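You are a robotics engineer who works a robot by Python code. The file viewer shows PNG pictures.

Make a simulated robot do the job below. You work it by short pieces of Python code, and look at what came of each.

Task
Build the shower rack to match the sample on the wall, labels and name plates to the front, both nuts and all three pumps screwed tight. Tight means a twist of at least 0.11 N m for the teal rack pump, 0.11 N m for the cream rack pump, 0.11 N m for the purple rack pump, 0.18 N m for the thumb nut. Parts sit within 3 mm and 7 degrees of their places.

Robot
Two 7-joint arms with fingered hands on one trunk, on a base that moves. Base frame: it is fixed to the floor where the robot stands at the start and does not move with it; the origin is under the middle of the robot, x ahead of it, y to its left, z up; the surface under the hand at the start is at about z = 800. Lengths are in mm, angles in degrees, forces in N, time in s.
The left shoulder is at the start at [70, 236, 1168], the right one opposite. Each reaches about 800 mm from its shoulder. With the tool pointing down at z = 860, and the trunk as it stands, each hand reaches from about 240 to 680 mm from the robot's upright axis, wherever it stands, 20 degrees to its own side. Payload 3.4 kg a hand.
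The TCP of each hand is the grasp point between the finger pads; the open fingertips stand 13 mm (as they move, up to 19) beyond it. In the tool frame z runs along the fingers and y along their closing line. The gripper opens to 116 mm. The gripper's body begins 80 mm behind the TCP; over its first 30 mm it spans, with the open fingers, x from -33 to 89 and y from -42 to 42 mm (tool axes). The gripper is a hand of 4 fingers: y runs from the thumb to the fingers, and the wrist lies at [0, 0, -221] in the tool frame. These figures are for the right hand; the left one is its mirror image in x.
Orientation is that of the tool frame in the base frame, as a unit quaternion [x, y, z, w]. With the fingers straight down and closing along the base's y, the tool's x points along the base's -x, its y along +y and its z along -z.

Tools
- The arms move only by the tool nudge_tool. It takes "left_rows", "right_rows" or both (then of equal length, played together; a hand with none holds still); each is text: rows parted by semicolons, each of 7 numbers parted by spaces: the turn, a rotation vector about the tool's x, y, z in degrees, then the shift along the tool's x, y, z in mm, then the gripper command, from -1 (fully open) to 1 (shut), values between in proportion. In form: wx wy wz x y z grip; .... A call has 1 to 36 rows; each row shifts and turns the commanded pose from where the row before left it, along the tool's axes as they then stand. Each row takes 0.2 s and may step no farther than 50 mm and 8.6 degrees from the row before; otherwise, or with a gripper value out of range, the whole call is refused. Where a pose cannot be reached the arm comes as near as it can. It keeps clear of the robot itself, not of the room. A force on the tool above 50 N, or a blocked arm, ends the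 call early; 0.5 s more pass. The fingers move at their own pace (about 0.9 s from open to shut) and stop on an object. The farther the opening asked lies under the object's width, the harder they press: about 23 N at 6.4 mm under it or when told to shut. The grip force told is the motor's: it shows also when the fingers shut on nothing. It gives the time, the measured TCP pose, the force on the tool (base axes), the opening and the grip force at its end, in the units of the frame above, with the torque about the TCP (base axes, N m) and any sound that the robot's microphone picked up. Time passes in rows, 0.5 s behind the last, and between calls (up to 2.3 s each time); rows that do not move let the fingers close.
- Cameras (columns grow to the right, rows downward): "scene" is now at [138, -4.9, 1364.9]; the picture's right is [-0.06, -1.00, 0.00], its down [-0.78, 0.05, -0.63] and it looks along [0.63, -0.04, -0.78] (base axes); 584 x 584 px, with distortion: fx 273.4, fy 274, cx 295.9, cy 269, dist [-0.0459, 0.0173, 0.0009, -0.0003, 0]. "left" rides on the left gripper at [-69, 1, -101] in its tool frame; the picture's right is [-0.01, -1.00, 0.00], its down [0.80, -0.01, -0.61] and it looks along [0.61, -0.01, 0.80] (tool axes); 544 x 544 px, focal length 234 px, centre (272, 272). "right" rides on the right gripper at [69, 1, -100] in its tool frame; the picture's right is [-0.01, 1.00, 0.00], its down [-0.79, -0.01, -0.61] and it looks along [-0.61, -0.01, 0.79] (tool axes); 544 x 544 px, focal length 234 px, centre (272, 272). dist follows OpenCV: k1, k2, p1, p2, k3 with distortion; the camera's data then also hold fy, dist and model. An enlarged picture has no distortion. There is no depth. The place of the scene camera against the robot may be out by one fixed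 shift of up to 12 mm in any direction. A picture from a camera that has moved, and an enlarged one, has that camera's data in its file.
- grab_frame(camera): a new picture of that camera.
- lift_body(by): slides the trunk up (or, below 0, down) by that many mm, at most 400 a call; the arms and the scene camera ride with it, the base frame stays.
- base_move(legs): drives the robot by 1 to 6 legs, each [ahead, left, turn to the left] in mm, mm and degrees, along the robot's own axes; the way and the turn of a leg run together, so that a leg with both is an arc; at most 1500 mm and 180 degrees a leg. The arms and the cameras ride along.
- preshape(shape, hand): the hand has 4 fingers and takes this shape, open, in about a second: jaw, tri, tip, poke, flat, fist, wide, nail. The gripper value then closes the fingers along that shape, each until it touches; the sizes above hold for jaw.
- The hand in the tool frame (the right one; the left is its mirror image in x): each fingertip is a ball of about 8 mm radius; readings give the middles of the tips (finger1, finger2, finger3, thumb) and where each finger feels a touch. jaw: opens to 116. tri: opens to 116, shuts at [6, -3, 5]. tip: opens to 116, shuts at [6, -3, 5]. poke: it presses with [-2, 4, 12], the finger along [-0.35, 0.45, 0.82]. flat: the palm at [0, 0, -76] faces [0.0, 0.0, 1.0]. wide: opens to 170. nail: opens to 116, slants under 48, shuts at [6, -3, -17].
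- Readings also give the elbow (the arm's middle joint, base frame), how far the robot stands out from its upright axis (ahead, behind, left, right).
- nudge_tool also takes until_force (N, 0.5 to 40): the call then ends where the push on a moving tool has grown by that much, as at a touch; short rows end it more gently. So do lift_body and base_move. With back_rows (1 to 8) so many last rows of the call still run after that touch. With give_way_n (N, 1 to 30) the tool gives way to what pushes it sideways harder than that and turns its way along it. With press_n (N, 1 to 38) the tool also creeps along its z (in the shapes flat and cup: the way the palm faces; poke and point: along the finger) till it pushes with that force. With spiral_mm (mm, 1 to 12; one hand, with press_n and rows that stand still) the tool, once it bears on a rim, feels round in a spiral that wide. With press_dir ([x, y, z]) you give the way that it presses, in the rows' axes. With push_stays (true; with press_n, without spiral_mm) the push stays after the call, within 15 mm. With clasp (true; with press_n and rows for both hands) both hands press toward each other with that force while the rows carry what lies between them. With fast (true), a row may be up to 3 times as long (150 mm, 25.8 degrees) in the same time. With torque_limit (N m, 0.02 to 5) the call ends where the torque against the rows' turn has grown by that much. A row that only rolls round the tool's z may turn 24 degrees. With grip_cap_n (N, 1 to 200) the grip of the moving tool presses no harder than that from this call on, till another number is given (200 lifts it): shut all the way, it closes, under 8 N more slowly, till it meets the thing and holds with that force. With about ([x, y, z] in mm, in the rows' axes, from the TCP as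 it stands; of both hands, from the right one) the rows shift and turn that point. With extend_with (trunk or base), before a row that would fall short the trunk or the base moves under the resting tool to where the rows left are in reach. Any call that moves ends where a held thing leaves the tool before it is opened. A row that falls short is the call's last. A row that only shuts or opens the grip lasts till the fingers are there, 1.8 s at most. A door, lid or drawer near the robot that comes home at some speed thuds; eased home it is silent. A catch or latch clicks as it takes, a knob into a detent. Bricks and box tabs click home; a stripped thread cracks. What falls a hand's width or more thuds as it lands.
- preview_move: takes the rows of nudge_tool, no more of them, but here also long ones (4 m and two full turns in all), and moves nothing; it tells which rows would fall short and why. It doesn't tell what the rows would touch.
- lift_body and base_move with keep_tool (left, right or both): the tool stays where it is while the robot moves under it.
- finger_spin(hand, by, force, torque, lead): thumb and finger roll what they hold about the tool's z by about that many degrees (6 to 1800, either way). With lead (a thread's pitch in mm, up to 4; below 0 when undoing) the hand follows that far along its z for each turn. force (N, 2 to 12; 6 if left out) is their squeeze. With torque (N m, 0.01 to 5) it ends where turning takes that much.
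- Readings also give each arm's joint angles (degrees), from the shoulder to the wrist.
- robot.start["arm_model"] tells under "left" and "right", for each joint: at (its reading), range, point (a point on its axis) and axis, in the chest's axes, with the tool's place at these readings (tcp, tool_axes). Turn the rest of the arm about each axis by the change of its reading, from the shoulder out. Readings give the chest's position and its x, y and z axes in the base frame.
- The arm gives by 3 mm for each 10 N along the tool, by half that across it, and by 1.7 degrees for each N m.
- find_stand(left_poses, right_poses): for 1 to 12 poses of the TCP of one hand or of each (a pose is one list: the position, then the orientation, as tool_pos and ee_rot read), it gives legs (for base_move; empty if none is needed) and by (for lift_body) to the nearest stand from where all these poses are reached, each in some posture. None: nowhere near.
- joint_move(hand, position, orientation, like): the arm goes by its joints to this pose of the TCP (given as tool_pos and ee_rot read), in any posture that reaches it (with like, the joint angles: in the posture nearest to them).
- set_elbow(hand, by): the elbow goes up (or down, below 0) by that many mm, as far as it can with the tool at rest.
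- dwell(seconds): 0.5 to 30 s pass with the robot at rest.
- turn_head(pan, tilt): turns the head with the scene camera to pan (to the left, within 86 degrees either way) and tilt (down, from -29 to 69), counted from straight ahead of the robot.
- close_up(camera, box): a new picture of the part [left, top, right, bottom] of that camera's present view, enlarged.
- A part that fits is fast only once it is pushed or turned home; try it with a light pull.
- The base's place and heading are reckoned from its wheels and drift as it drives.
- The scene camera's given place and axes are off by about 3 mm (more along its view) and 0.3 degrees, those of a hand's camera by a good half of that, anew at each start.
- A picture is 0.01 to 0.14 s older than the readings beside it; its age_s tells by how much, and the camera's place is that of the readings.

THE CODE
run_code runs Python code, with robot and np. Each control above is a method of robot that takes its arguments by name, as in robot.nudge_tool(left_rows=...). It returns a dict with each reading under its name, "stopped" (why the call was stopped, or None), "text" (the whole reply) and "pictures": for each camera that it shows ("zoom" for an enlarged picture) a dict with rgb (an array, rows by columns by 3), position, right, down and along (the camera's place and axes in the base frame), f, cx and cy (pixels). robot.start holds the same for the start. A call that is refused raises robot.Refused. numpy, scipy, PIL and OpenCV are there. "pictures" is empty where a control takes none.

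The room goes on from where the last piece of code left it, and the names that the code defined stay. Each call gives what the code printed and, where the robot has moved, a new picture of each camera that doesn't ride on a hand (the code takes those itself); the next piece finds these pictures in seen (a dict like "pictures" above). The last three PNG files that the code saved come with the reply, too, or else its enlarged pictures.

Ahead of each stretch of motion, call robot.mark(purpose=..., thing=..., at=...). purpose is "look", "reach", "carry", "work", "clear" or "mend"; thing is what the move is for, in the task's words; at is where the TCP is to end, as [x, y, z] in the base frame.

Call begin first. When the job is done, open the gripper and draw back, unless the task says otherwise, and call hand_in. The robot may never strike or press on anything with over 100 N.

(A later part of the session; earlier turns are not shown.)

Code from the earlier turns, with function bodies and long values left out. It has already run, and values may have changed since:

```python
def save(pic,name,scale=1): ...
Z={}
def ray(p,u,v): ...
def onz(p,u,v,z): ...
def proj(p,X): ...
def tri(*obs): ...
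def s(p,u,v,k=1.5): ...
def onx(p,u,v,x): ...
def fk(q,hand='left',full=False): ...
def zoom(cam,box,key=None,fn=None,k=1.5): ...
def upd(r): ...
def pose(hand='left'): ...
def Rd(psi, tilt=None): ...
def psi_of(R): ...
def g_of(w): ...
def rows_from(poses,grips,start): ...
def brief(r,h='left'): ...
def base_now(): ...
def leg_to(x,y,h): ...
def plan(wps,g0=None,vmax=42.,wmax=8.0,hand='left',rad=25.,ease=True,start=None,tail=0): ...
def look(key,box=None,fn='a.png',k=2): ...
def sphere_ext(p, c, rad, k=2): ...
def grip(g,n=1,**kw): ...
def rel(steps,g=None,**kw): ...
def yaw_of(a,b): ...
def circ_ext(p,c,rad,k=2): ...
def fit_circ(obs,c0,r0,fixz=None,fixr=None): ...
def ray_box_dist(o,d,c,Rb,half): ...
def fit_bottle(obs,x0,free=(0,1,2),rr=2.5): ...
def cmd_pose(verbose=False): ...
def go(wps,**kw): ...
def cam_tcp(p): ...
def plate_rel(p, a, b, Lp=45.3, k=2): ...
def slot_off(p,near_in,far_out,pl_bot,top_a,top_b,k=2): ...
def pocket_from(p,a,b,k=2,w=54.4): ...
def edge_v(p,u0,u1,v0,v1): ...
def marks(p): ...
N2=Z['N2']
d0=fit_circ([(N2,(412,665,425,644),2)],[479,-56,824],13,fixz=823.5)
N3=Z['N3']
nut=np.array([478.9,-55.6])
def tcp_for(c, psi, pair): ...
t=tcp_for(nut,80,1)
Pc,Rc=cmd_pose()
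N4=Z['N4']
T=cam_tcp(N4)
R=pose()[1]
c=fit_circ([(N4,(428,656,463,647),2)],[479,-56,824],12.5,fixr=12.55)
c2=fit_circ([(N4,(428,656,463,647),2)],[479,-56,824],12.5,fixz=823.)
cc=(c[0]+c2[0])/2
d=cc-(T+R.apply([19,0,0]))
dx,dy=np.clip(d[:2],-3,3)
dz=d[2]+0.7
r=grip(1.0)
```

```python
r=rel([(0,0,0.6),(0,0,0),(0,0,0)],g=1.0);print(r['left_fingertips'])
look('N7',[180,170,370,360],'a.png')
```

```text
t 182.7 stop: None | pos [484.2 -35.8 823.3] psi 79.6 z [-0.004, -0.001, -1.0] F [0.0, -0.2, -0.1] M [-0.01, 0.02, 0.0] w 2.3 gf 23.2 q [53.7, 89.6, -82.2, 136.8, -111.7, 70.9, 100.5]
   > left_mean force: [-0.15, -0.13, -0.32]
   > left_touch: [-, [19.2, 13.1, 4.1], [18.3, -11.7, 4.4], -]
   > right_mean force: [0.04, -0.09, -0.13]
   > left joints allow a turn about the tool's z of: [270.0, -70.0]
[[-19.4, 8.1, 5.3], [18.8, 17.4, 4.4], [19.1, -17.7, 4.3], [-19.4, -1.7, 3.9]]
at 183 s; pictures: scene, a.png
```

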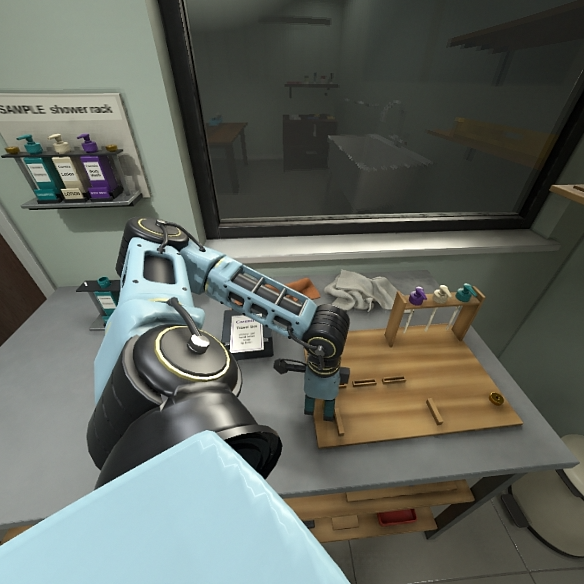

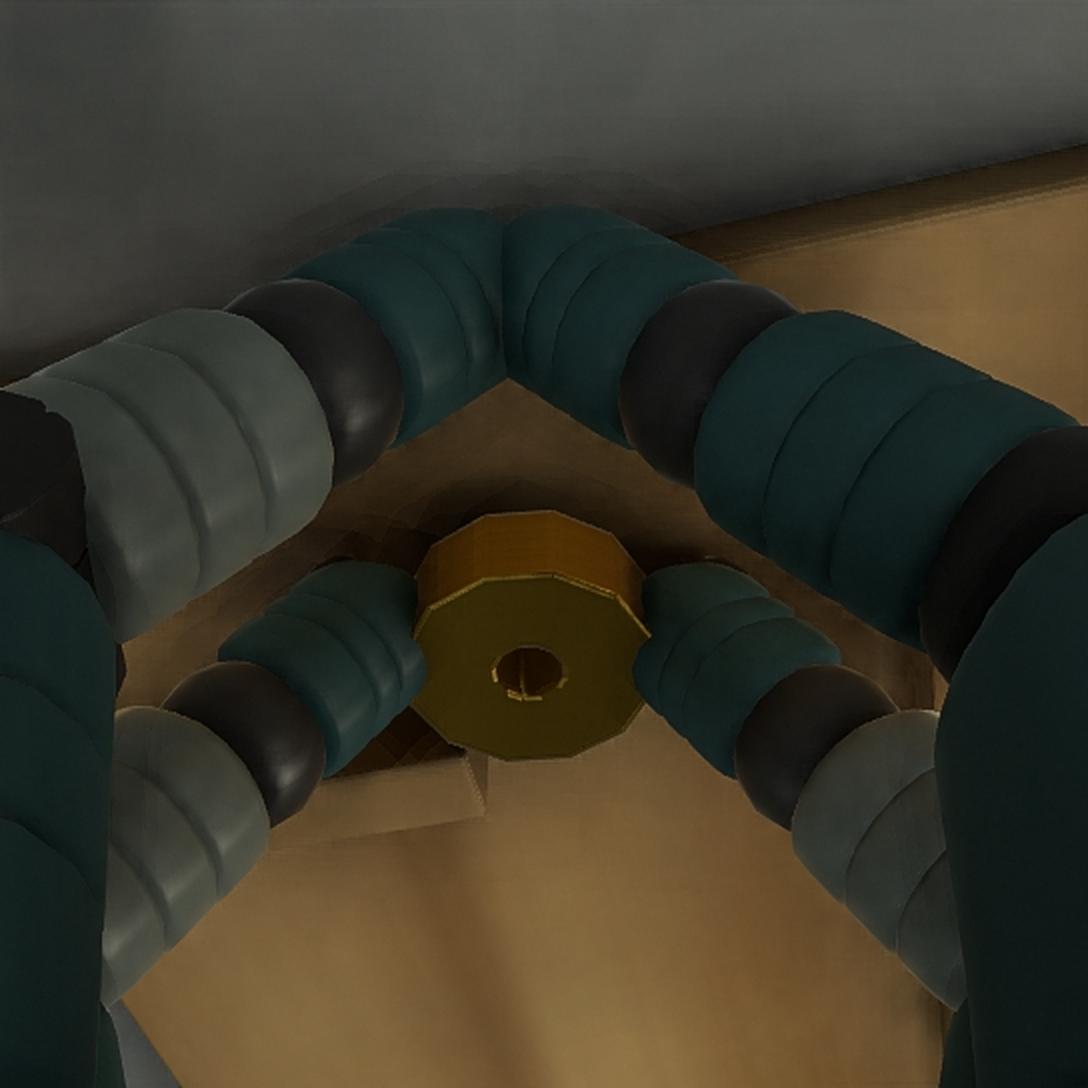

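```python
robot.mark(purpose='carry',thing='thumb nut',at=[747.8,557.3,944])
Pc,Rc=cmd_pose()
t=tcp_for([765.3,565.3],205,1)
wp=[([Pc[0],Pc[1],870],80,None),([560,50,975],115,None),([690,300,1000],180,None),([t[0]+6,t[1]-171,995],205,None)]
rows,_=plan(wp,start=(Pc,Rc),rad=40);tx=robot.preview_move(left_rows=rows)['text'];print(tx);assert tx.startswith('every')
r=go(wp,start=(Pc,Rc),rad=40)
look('N8',[180,170,370,360],'b.png')
lg=leg_to(63.5,240,-60);print(lg)
r=upd(robot.base_move(legs=[lg]));brief(r);print(r['robot x, y, heading'])
look('N9',None,'a.png');print(cam_tcp(Z['N9']))
```

```text
every row is in reach
left fingertips at the last pose, as now bent (base frame): [[740.0, 372.0, 990.0], [779.0, 379.0, 991.0], [764.0, 410.0, 991.0], [736.0, 380.0, 991.0]]
t 186.9 stop: None | pos [754.2 384.3 996.1] psi -155.3 z [-0.002, -0.0, -1.0] F [-0.3, -0.5, 0.0] M [0.01, 0.06, 0.02] w 2.9 gf 22.7 q [66.1, 126.5, -81.4, 65.5, -72.6, 86.0, 114.0]
   > left_touch: [-, [19.1, 12.1, 4.0], [17.8, -11.8, 4.1], -]
   > left joints allow a turn about the tool's z of: [280.0, -60.0]
[-151.1, 79.8, 0.1]
t 188.8 stop: None | pos [748.  558.6 994.7] psi -154.8 z [-0.002, -0.002, -1.0] F [0.1, 0.5, -0.6] M [-0.01, 0.01, -0.02] w 2.9 gf 23.2 q [66.0, 126.3, -81.4, 65.3, -72.6, 86.1, 114.5]
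   > left_touch: [-, [19.1, 11.9, 4.3], [17.8, -11.6, 3.9], -]
[64.5, 244.2, -59.9]
[749.82 559.69 994.33]
at 189 s; pictures: scene, b.png, a.png
```

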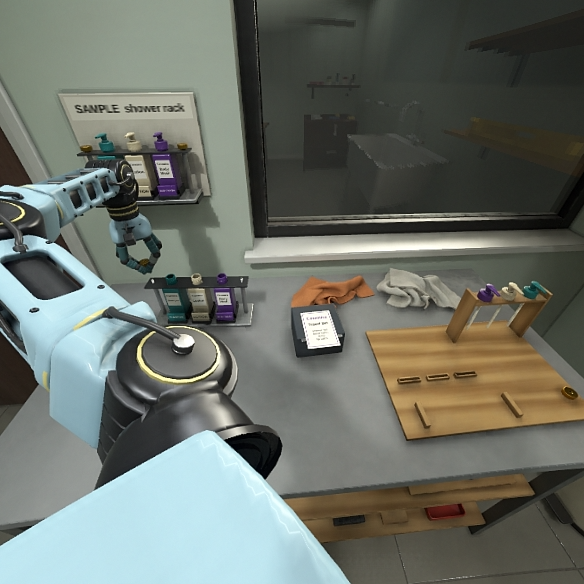

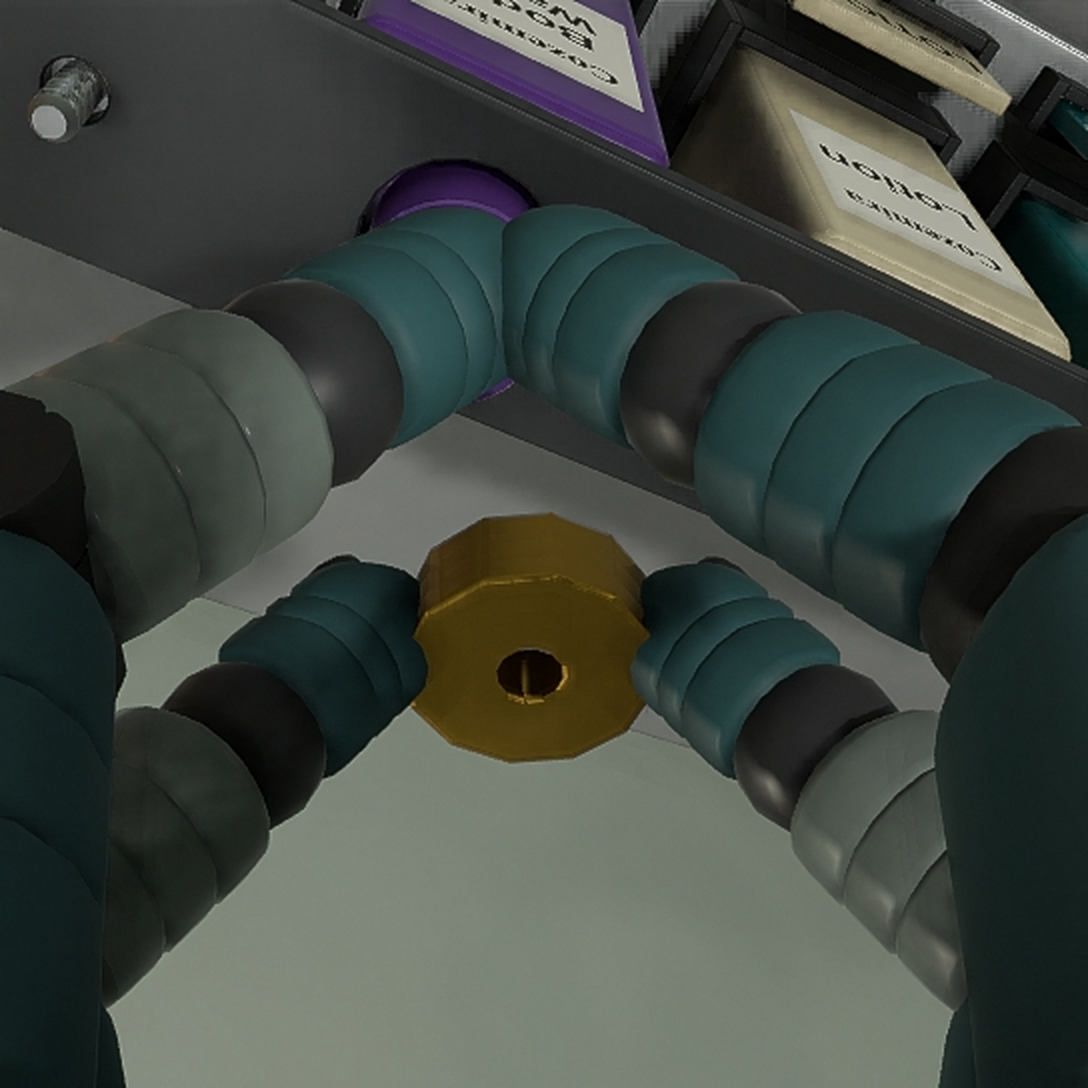

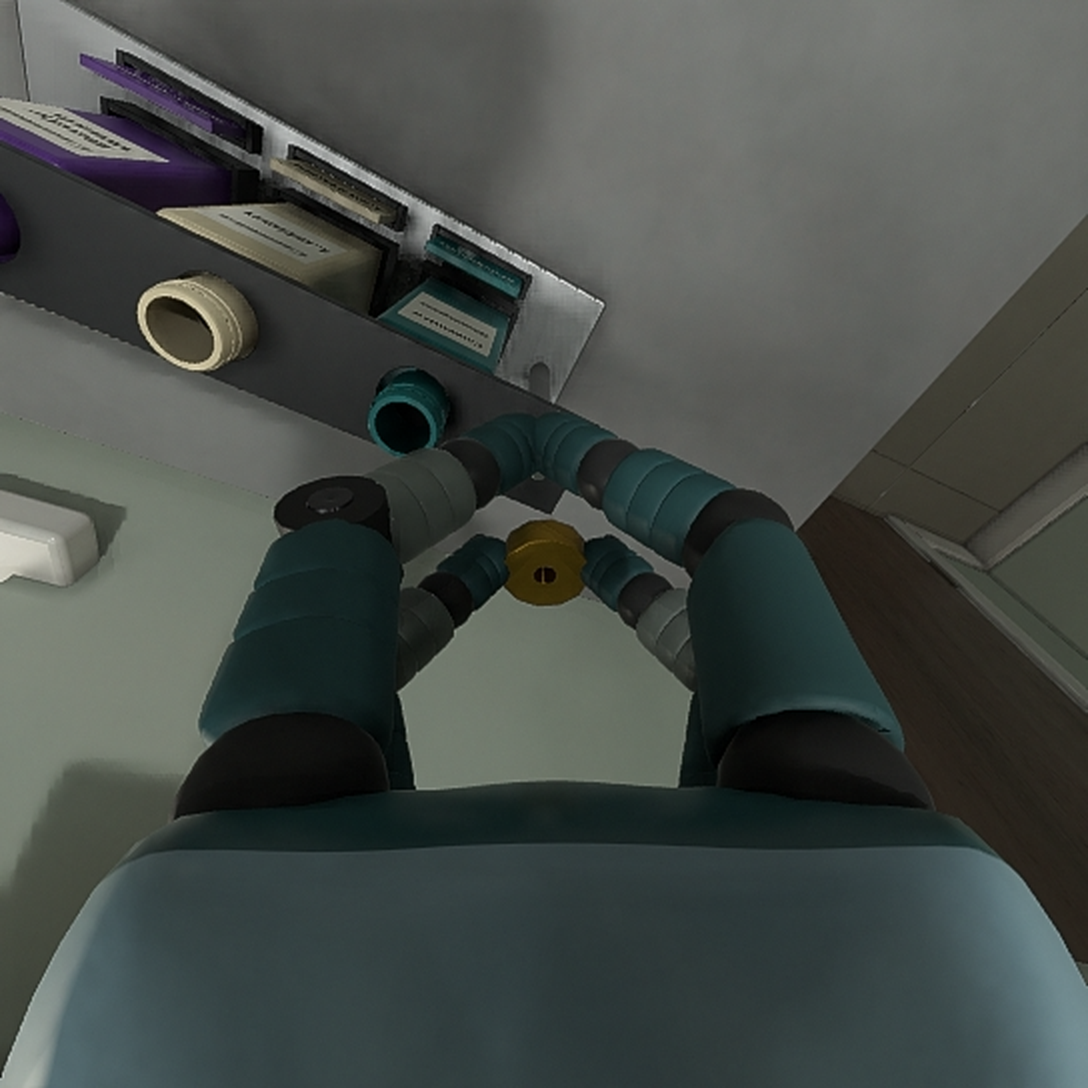

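```python
N9=Z['N9']
tn=fit_circ([(N9,(376,433,402,452),2)],[765,514,943],9.4,fixr=9.4);cn=fit_circ([(N9,(144,214,296,362),2)],[765,446,943],9.4,fixr=9.4);print(tn,cn,onz(*s(N9,538,475,2),934))
stud=onz(*s(N9,538,475,2),934);t=tcp_for(stud,205,1);print(t)
assert np.linalg.norm(stud[:2]-[765.3,565.3])<9
r=go([([t[0],t[1],963],205,None)],vmax=14,tail=1)
look('N10',[200,190,350,340],'a.png');look('N10f',None,'b.png');print(cam_tcp(Z['N10']))
zoom('scene',[115,240,195,320],'N10s','c.png',1.5)
```

```text
(array([767.49, 514.58, 942.24]), 9.4, array([ 0.28, -0.29, -0.31,  0.34])) (array([765.74, 445.14, 943.56]), 9.4, array([ 0.2 , -0.21, -0.21,  0.23])) [768.28 565.64 934.  ]
[751.06 557.61]
t 190.5 stop: None | pos [749.9 555.1 963.8] psi -154.9 z [-0.004, -0.001, -1.0] F [-0.9, 0.1, -1.1] M [0.0, 0.01, 0.0] w 2.9 gf 22.9 q [67.7, 124.9, -86.8, 65.6, -72.0, 81.6, 114.7]
   > left_touch: [-, [19.1, 11.8, 3.8], [18.2, -12.3, 3.4], -]
   > left joints allow a turn about the tool's z of: [280.0, -60.0]
[751.73 556.12 963.43]
at 191 s; pictures: scene, a.png, b.png, c.png
```

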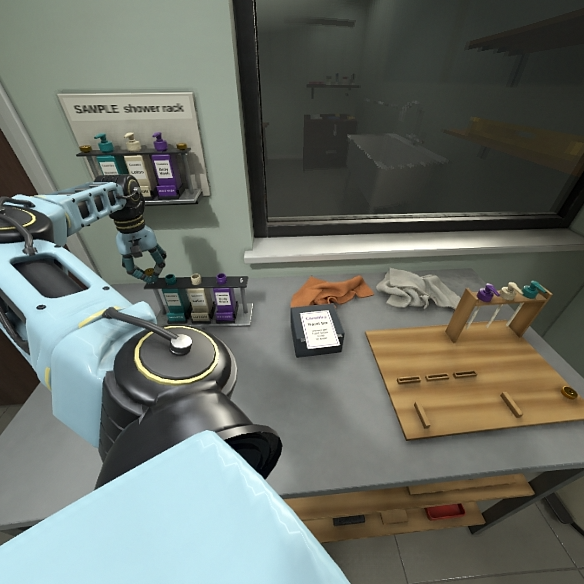

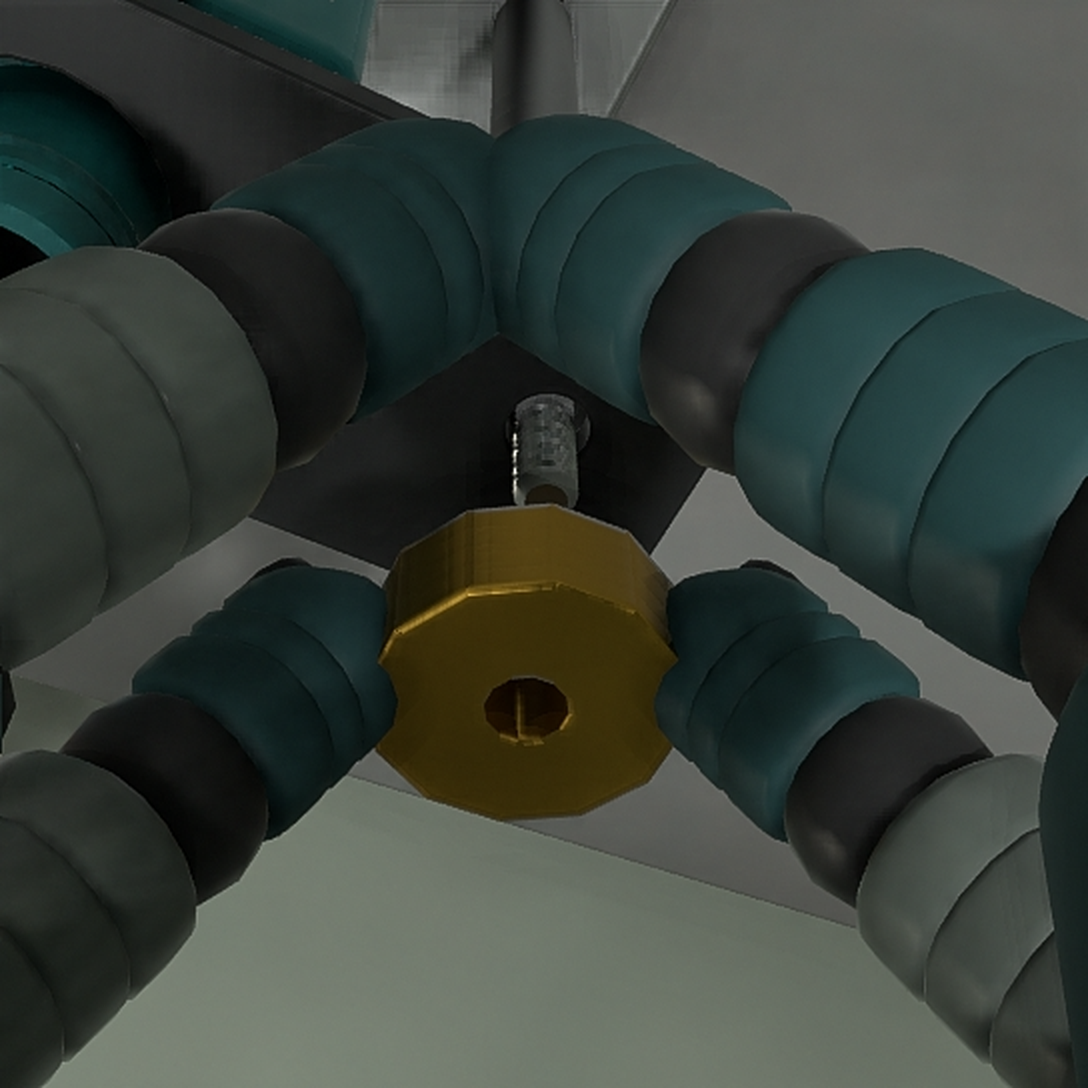

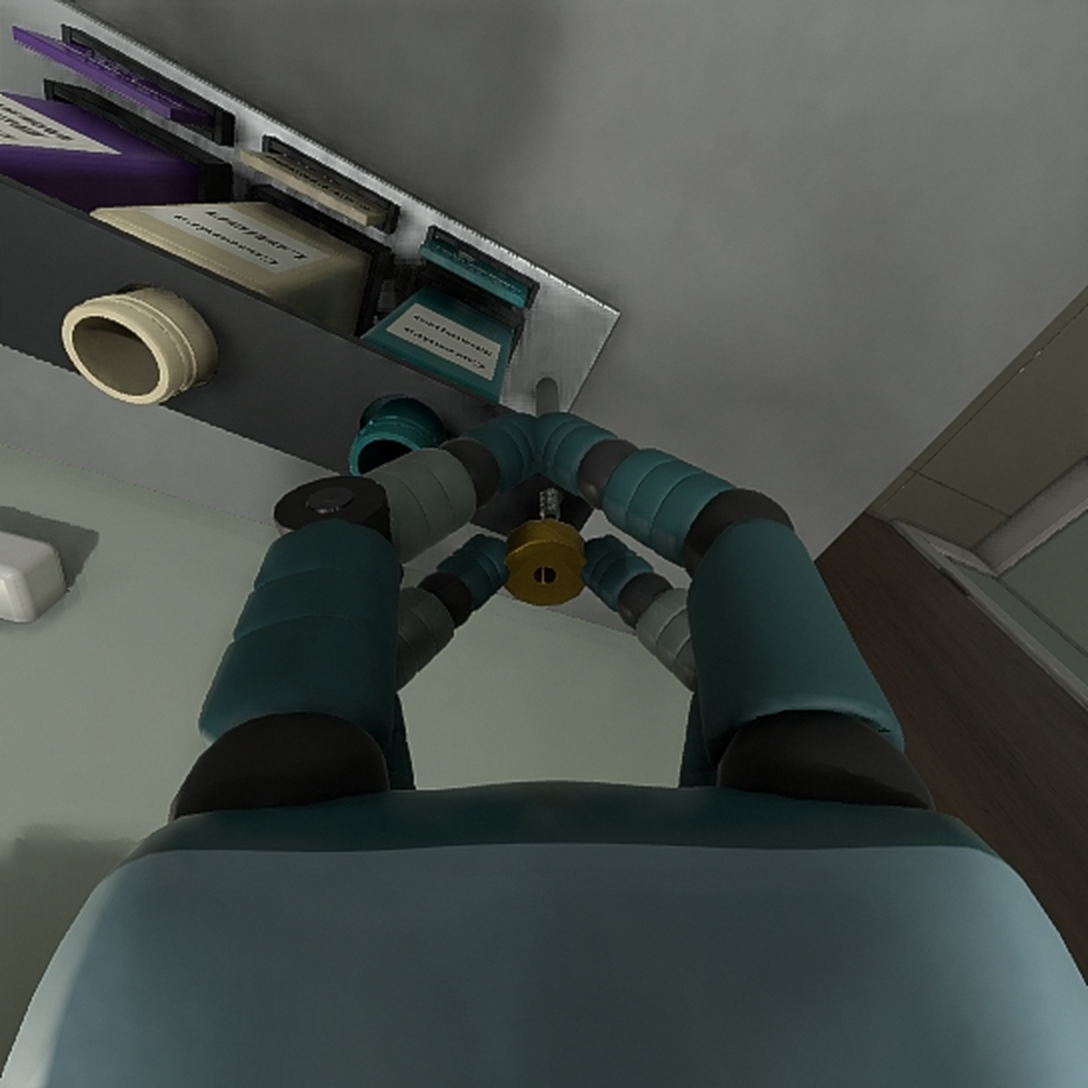

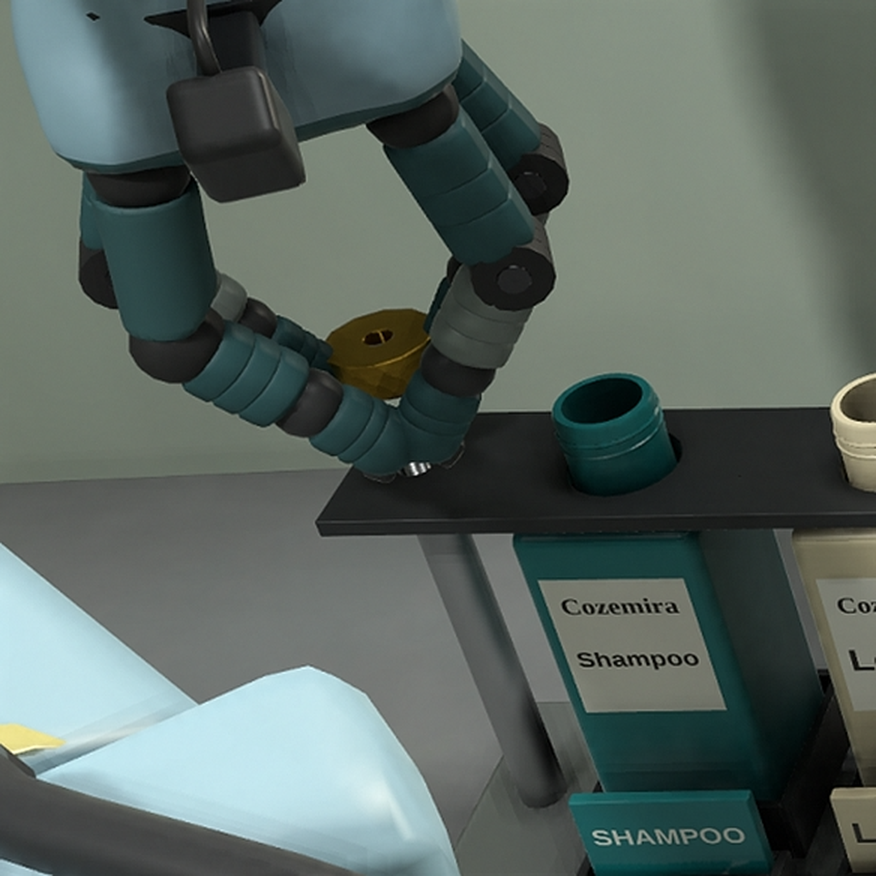

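```python
p=look('N11',None,'a.png',2)
p=look('N12',[200,190,350,340],'b.png',2)
print(p['rgb'].shape,p['f'],p['position'],p['tcp'][0])
print(cmd_pose()[0], psi_of(cmd_pose()[1]))
```

```text
(544, 544, 3) 846.7 [ 690.1  526.2 1064.1] [749.9 555.1 963.8]
[751.13 557.81 962.88] -155.0020308065093
at 191 s; pictures: scene, a.png, b.png
```

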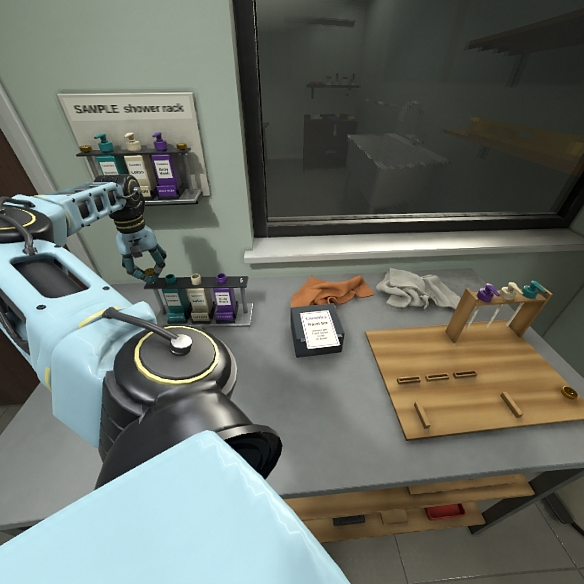

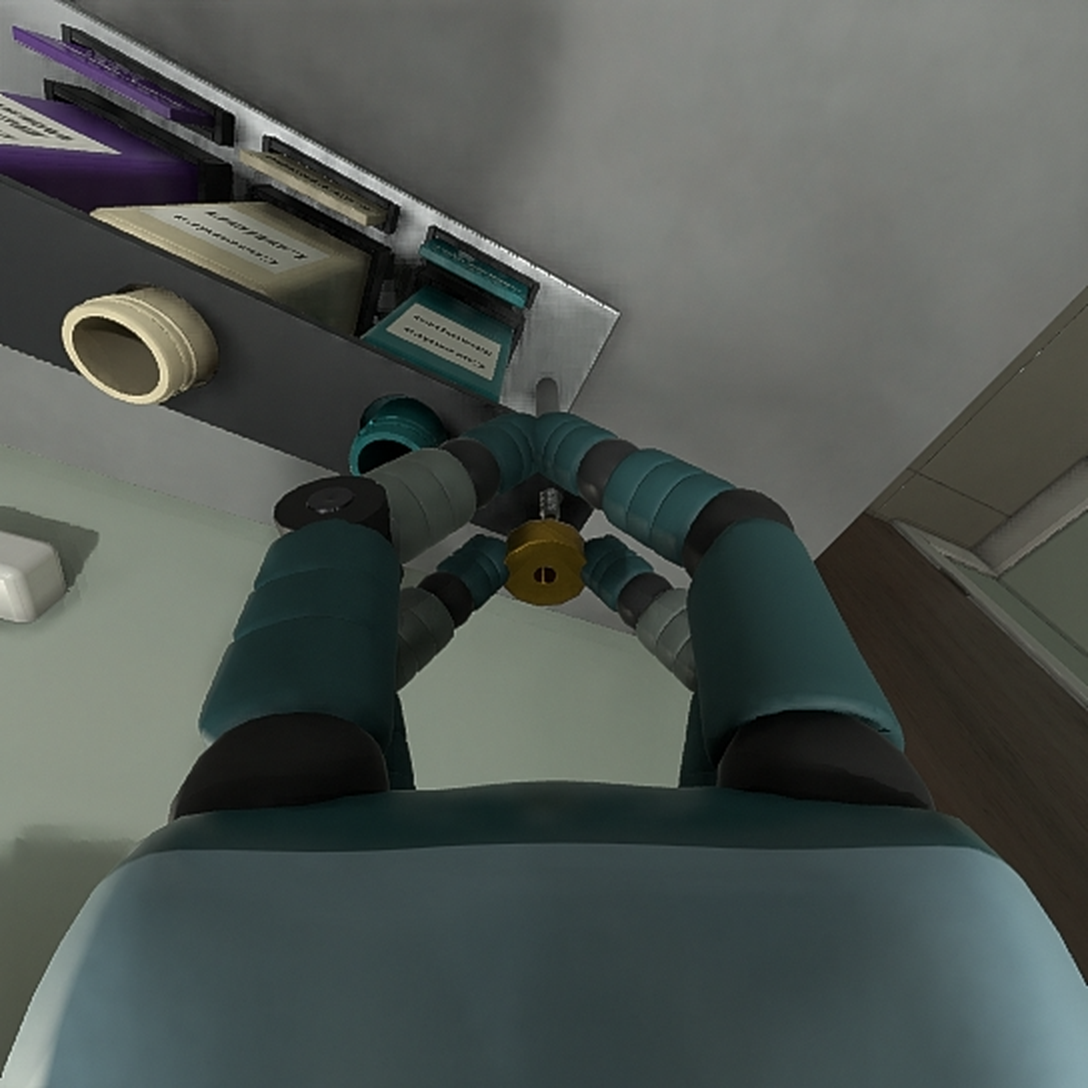

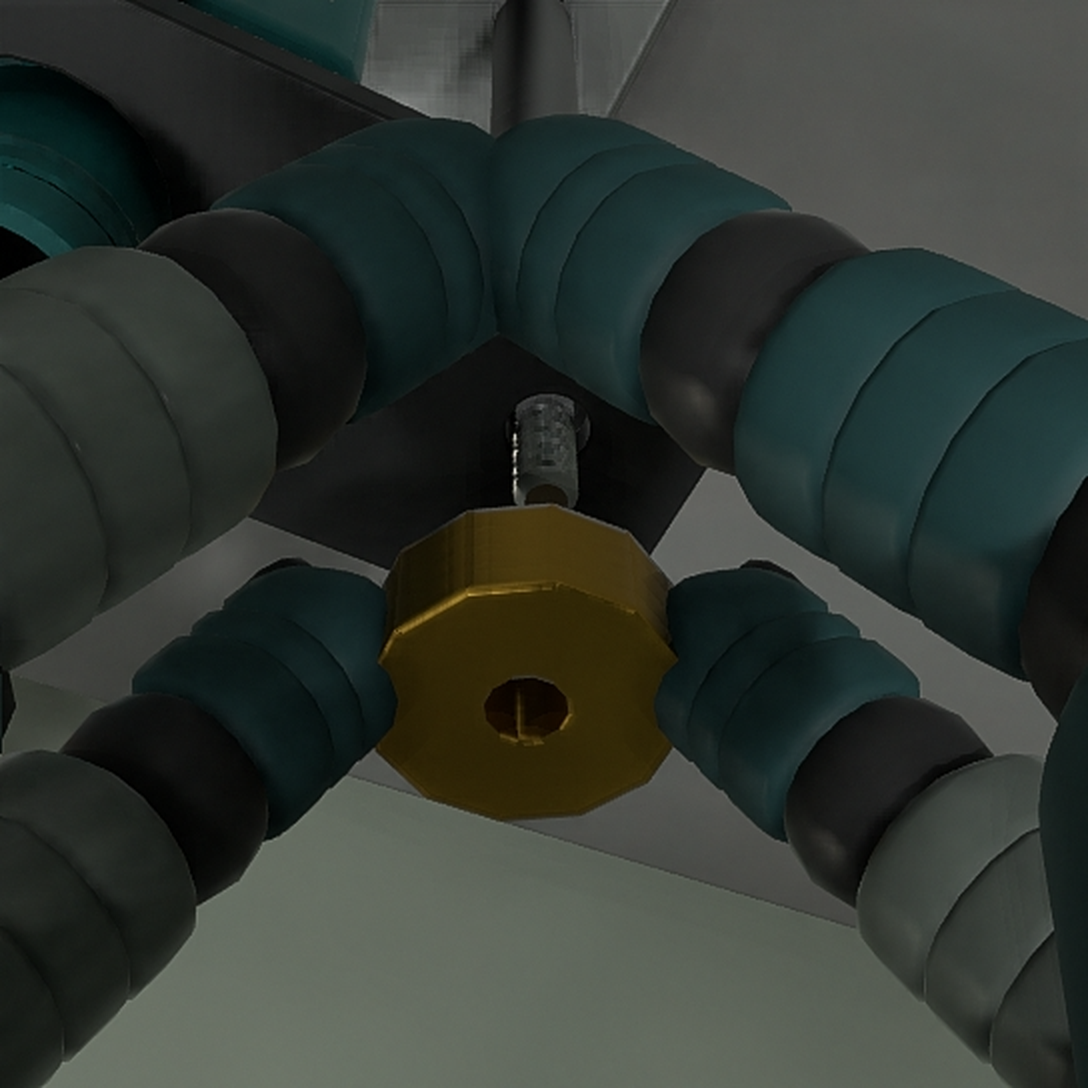

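```python
p=look('N13',[255,235,295,275],'a.png',2)
q=Z['N12']
P,R=pose()
for z in (962,963,964):
    X=onz(*s(q,527,710,2),z); print('nut hole',z,X,R.inv().apply(X-P))
print(fit_circ([(q,(372,684,585,820),2)],[767,563,963],12.8))
print(fit_circ([(q,(372,684,585,820),2)],[767,563,963],12.8,fixr=12.8))
for z in (924,925.5,927):
    X=onz(*s(q,547,427,2),z); print('foot',z,X,R.inv().apply(X-P))
for z in (934,936,938):
    X=onz(*s(q,547,500,2),z); print('tip',z,X,R.inv().apply(X-P))
```

```text
nut hole 962 [769.95 565.13 962.  ] [22.42 -0.58  1.71]
nut hole 963 [769.17 564.74 963.  ] [21.54 -0.57  0.72]
nut hole 964 [768.39 564.36 964.  ] [20.67 -0.56 -0.28]
(array([ 690.63,  526.46, 1063.42]), 0.08, array([ 0., -0., -0.,  0.]))
(array([772.48, 566.45, 958.6 ]), 12.8, array([ 0.03, -0.03, -0.03,  0.04]))
foot 924 [766.29 565.67 924.  ] [19.48 -2.59 39.73]
foot 925.5 [765.48 565.24 925.5 ] [18.56 -2.55 38.23]
foot 927 [764.66 564.82 927.  ] [17.63 -2.52 36.73]
tip 934 [767.92 566.32 934.  ] [21.2  -2.5  29.72]
tip 936 [766.73 565.7  936.  ] [19.84 -2.45 27.72]
tip 938 [765.53 565.08 938.  ] [18.49 -2.4  25.73]
at 191 s; pictures: a.png
```

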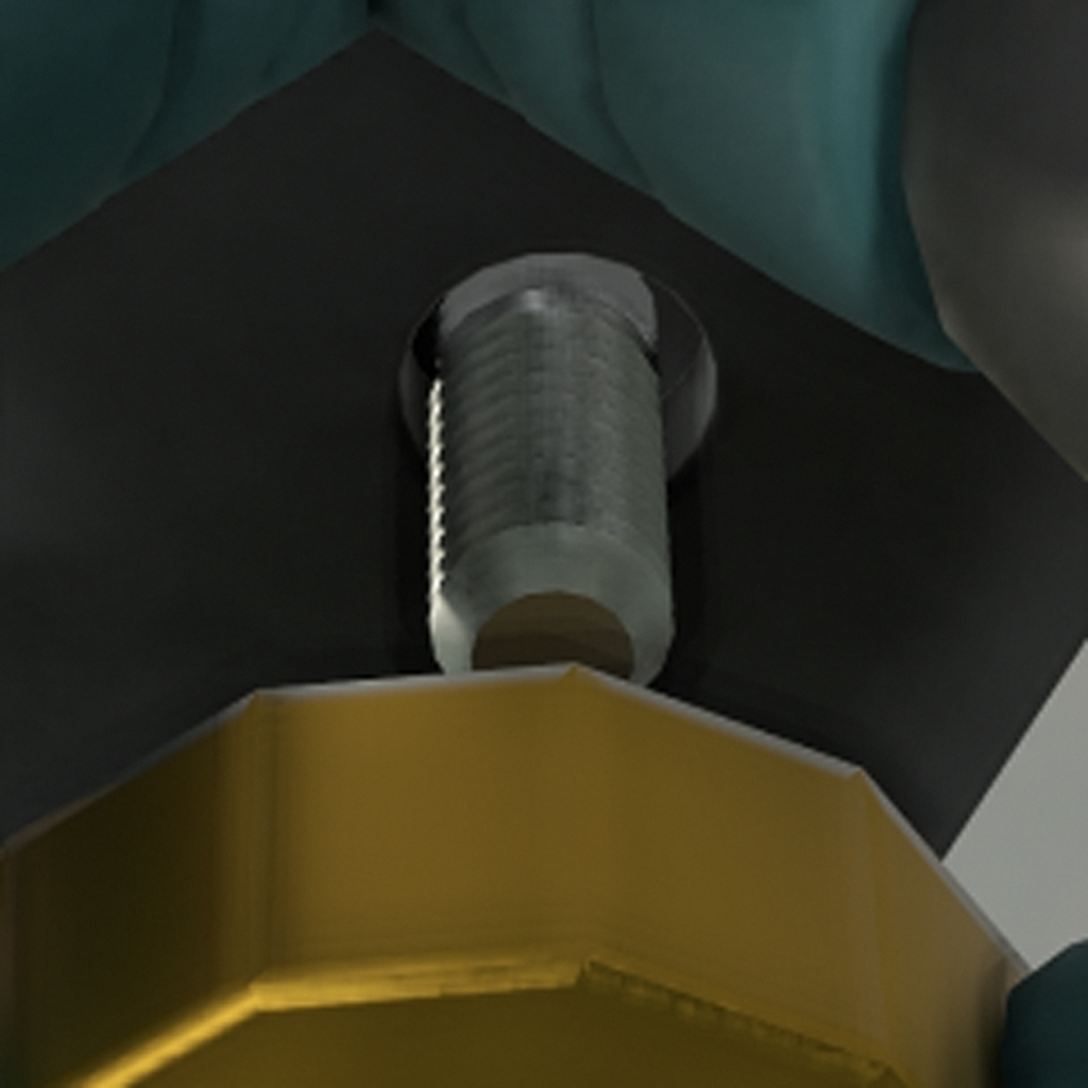

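```python
robot.mark(purpose='carry',thing='thumb nut',at=[749,556.5,947])
r=upd(robot.nudge_tool(left_rows='0 0 0 -0.4 -1.7 4 1; 0 0 0 0 0 4 1; 0 0 0 0 0 3 1; 0 0 0 0 0 2 1; 0 0 0 0 0 1.5 1; 0 0 0 0 0 1.5 1; 0 0 0 0 0 1.5 1; 0 0 0 0 0 1.5 1; 0 0 0 0 0 1.5 1',until_force=2.5)); brief(r)
print(r['left_fingertips'])
p=look('N14',[200,190,350,340],'b.png',2)
print(proj(seen['scene'],[767,565,940]) if 'scene' in seen else '')
uv=proj(seen['scene'],[767,565,940])
zoom('scene',[uv[0]-30,uv[1]-30,uv[0]+30,uv[1]+30],'S14','a.png',1.5)
```

```text
t 192.2 stop: stopped in row 6 (left hand): the force on the tool changed by as much as was asked; the commanded pose now lies on the row's line, as far along as the tool got | pos [750.7 559.5 951. ] psi -154.8 z [-0.002, -0.0, -1.0] F [-0.6, 0.3, 1.0] M [0.02, 0.0, -0.01] w 3.0 gf 22.8 q [68.5, 124.7, -89.4, 65.4, -71.5, 79.7, 114.2]
   > left_touch: [-, [19.1, 12.1, 3.4], [18.5, -12.2, 3.7], -]
   > left joints allow a turn about the tool's z of: [280.0, -60.0]
   > stopped in row 6 (left hand): the force on the tool changed by as much as was asked; the commanded pose now lies on the row's line, as far along as the tool got
[[-19.4, 8.1, 5.3], [18.8, 17.4, 4.4], [19.1, -17.7, 4.3], [-19.4, -1.7, 3.9]]
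[150.59 279.89]
at 192 s; pictures: scene, b.png, a.png
```

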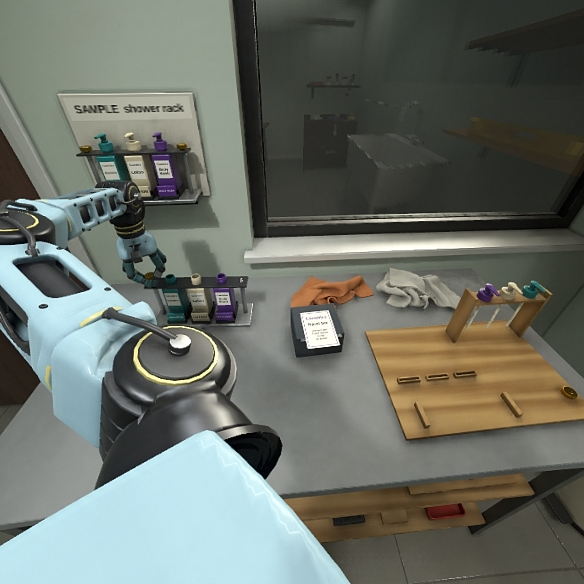

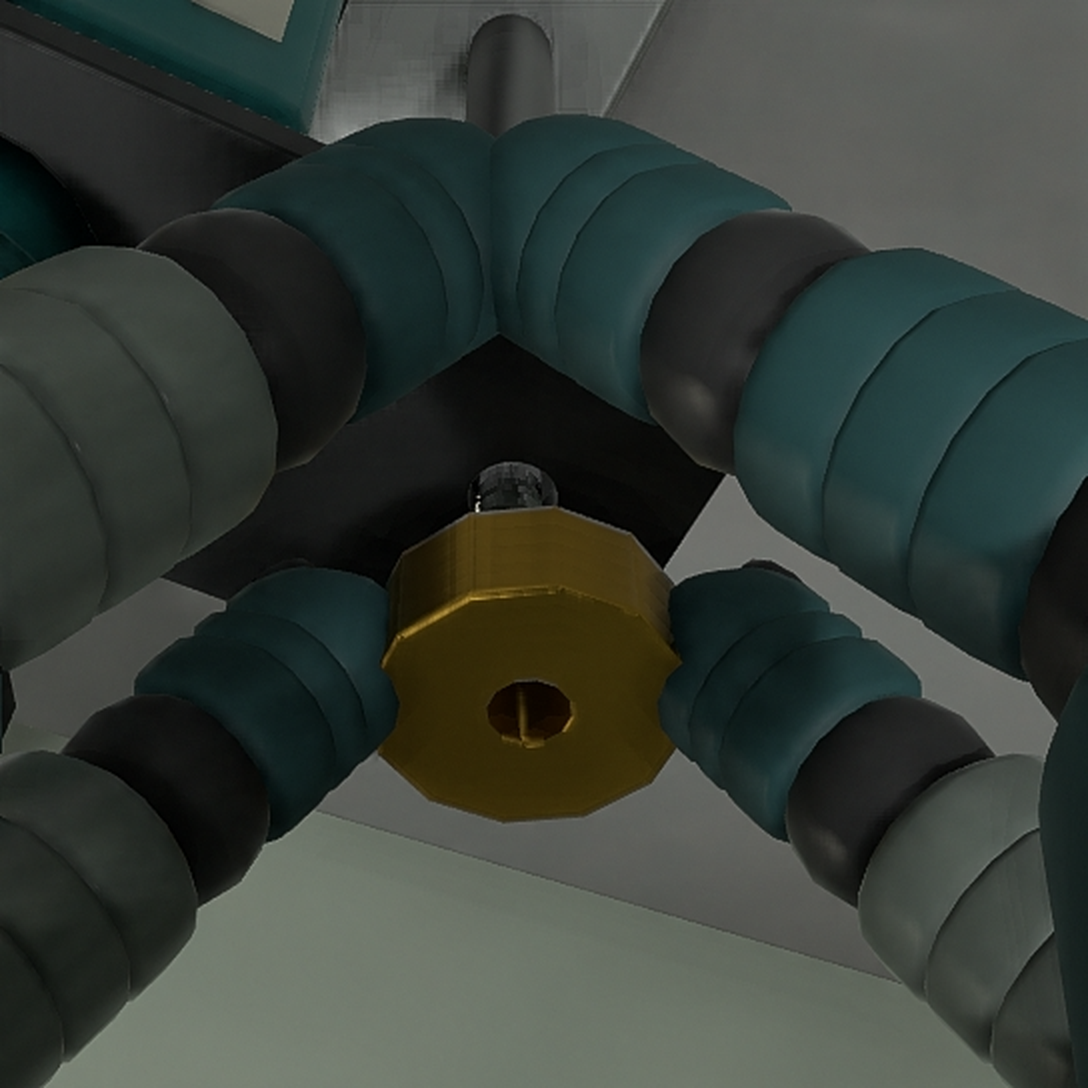

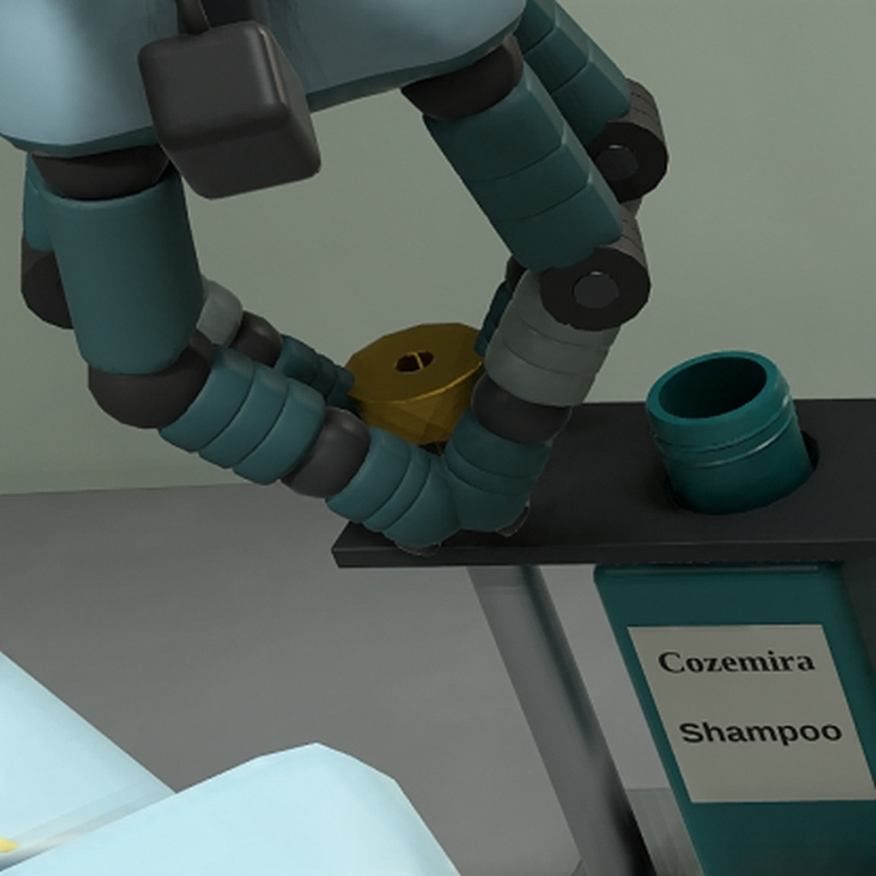

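```python
q=Z['N14']
P,R=pose(); Pc,Rc=cmd_pose(); print(P,Pc,R.inv().apply(Pc-P))
for z in (P[2]-1,P[2]+.5,P[2]+2):
    X=onz(*s(q,530,712,2),z); print('nut hole',z,X,R.inv().apply(X-P))
for z in (924,925.5,927):
    X=onz(*s(q,513,494,2),z); print('foot',z,X,R.inv().apply(X-P))
# post foot in both pictures
for k,(u,v) in (('N14',(510,45)),):
    for z in (803,806,809):
        X=onz(*s(Z[k],u,v,2),z); print('post foot',z,X,R.inv().apply(X-P))
p=look('N15',[250,235,290,275],'a.png',2)
```

```text
[750.7 559.5 951. ] [750.04 559.26 951.36] [-0.7  -0.06 -0.35]
nut hole 950.0 [768.13 568.9  950.  ] [19.77 -1.09  0.96]
nut hole 951.5 [766.95 568.32 951.5 ] [18.46 -1.07 -0.54]
nut hole 953.0 [765.77 567.75 953.  ] [17.14 -1.05 -2.03]
foot 924 [765.77 566.11 924.  ] [16.5   0.45 26.97]
foot 925.5 [764.86 565.68 925.5 ] [15.49  0.44 25.47]
foot 927 [763.95 565.26 927.  ] [14.49  0.44 23.97]
post foot 803 [767.52 565.65 803.  ] [ 18.12   1.66 147.96]
post foot 806 [766.56 565.22 806.  ] [ 17.07   1.64 144.97]
post foot 809 [765.61 564.79 809.  ] [ 16.02   1.62 141.97]
at 192 s; pictures: scene, a.png
```

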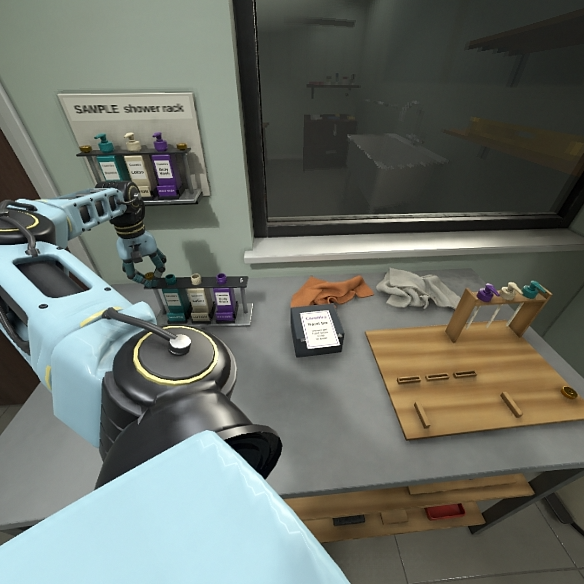

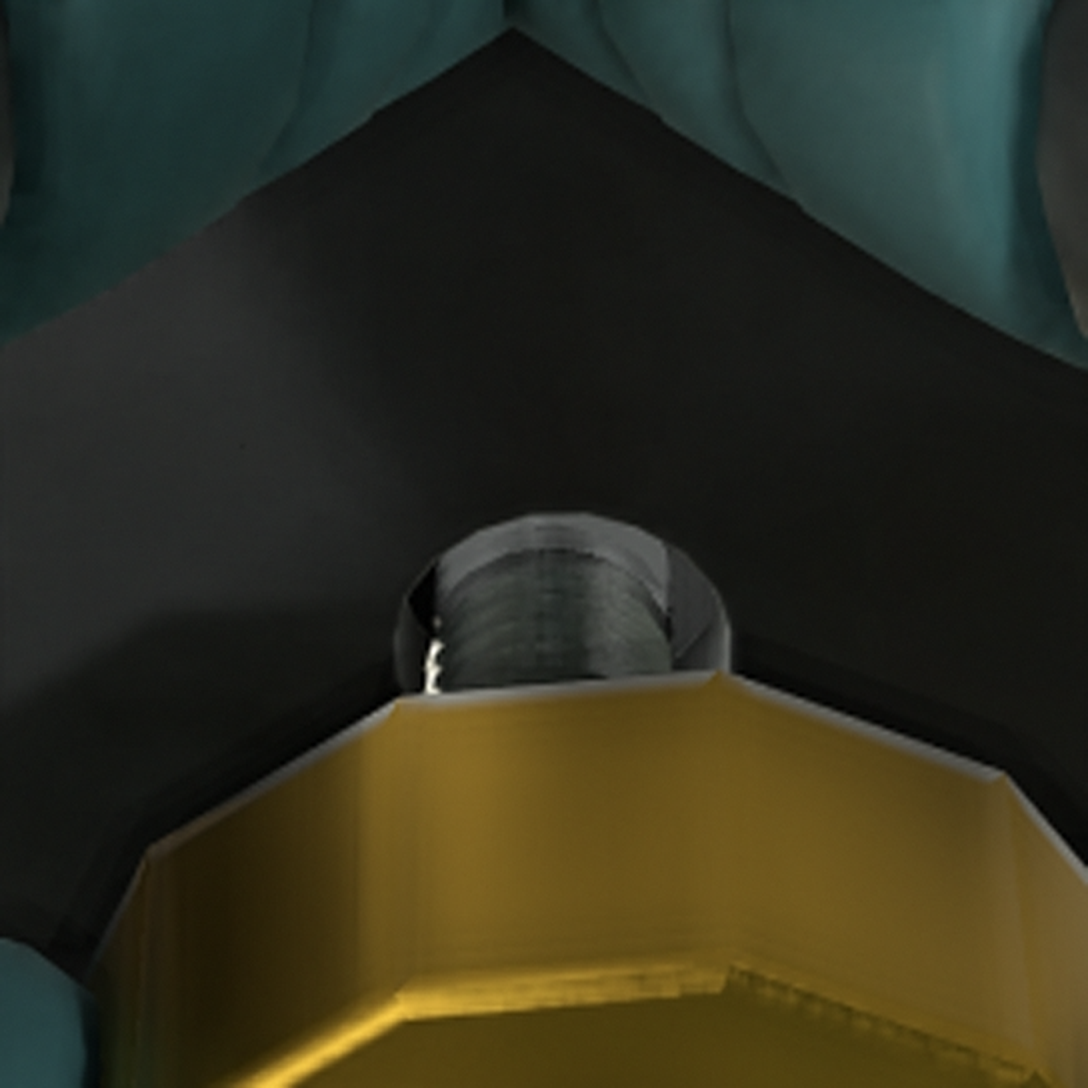

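```python
def tray(p,u,v,k=2):
    # ray in the tool frame (nominal mount)
    o,d=ray(*s(p,u,v,k))
    Mw=np.array([p['right'],p['down'],p['along']]).T
    c=np.linalg.solve(Mw,d)
    Mt=np.array([[-0.01,-1,0],[0.80,-0.01,-0.61],[0.61,-0.01,0.80]]).T
    R=p['tcp'][1]
    return np.array([-69,1,-101.]),R.inv().apply(d)
def tz(p,u,v,z,k=2):
    o,d=tray(p,u,v,k); return o+d*(z-o[2])/d[2]
for k in('N12','N13','N14','N15'): print(k,Z[k]['position'],Z[k]['tcp'][1].inv().apply(Z[k]['along']),cam_tcp(Z[k]))
print('nut',tz(Z['N12'],527,710,-0.5),tz(Z['N14'],530,712,-0.5))
dz=Z['N13']['position'][2]-Z['N15']['position'][2];print(dz)
print('tip before',tz(Z['N13'],552,659,14.3+dz))
for h in (24,25.5,27):
    print('hole before',tz(Z['N13'],559,385,h+dz),'now',tz(Z['N15'],563,650,h))
```

```text
N12 [ 690.1  526.2 1064.1] [ 0.61 -0.01  0.79] [751.73 556.12 963.43]
N13 [ 690.1  526.2 1064.1] [ 0.61 -0.01  0.79] [751.73 556.12 963.43]
N14 [ 688.6  530.1 1051.2] [ 0.61 -0.    0.8 ] [750.37 560.19 950.67]
N15 [ 688.4  530.1 1051.2] [ 0.61 -0.    0.8 ] [750.17 560.19 950.67]
nut [19.12 -0.32 -0.5 ] [19.21 -0.22 -0.5 ]
12.899999999999864
tip before [18.22 -2.17 27.2 ]
hole before [16.4  -2.43 36.9 ] now [15.68  1.3  24.  ]
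hole before [17.33 -2.46 38.4 ] now [16.69  1.3  25.5 ]
hole before [18.26 -2.5  39.9 ] now [17.71  1.31 27.  ]
at 192 s; pictures: none, as the robot has not moved
```

```python
robot.mark(purpose='work',thing='thumb nut',at=[749.5,557,948])
r=upd(robot.nudge_tool(left_rows='0 0 0 -0.7 0.8 0 1; 0 0 0 -0.7 0.8 0 1; 0 0 0 0 0 0 1; 0 0 0 0 0 0 1',press_n=3)); brief(r)
print(r['left_fingertips'])
p=look('N16',[200,190,350,340],'b.png',2); print(cam_tcp(p), cmd_pose()[0])
p=look('N17',[250,235,290,275],'a.png',2)
```

```text
t 193.4 stop: None | pos [749.3 555.6 948.7] psi -154.9 z [-0.002, -0.0, -1.0] F [-0.3, -0.4, -0.4] M [0.0, -0.03, 0.01] w 3.0 gf 23.2 q [68.4, 124.7, -89.6, 66.0, -71.5, 79.3, 114.7]
   > left_mean force: [-0.38, 0.19, 0.11]
   > left_touch: [-, [19.2, 12.0, 3.9], [18.1, -11.9, 3.5], -]
   > right_mean force: [0.01, -0.44, 0.14]
   > left joints allow a turn about the tool's z of: [280.0, -60.0]
[[-19.4, 8.1, 5.3], [18.8, 17.4, 4.4], [19.1, -17.7, 4.3], [-19.4, -1.7, 3.9]]
[749.23 557.17 947.97] [749.81 557.05 948.08]
at 193 s; pictures: scene, b.png, a.png
```

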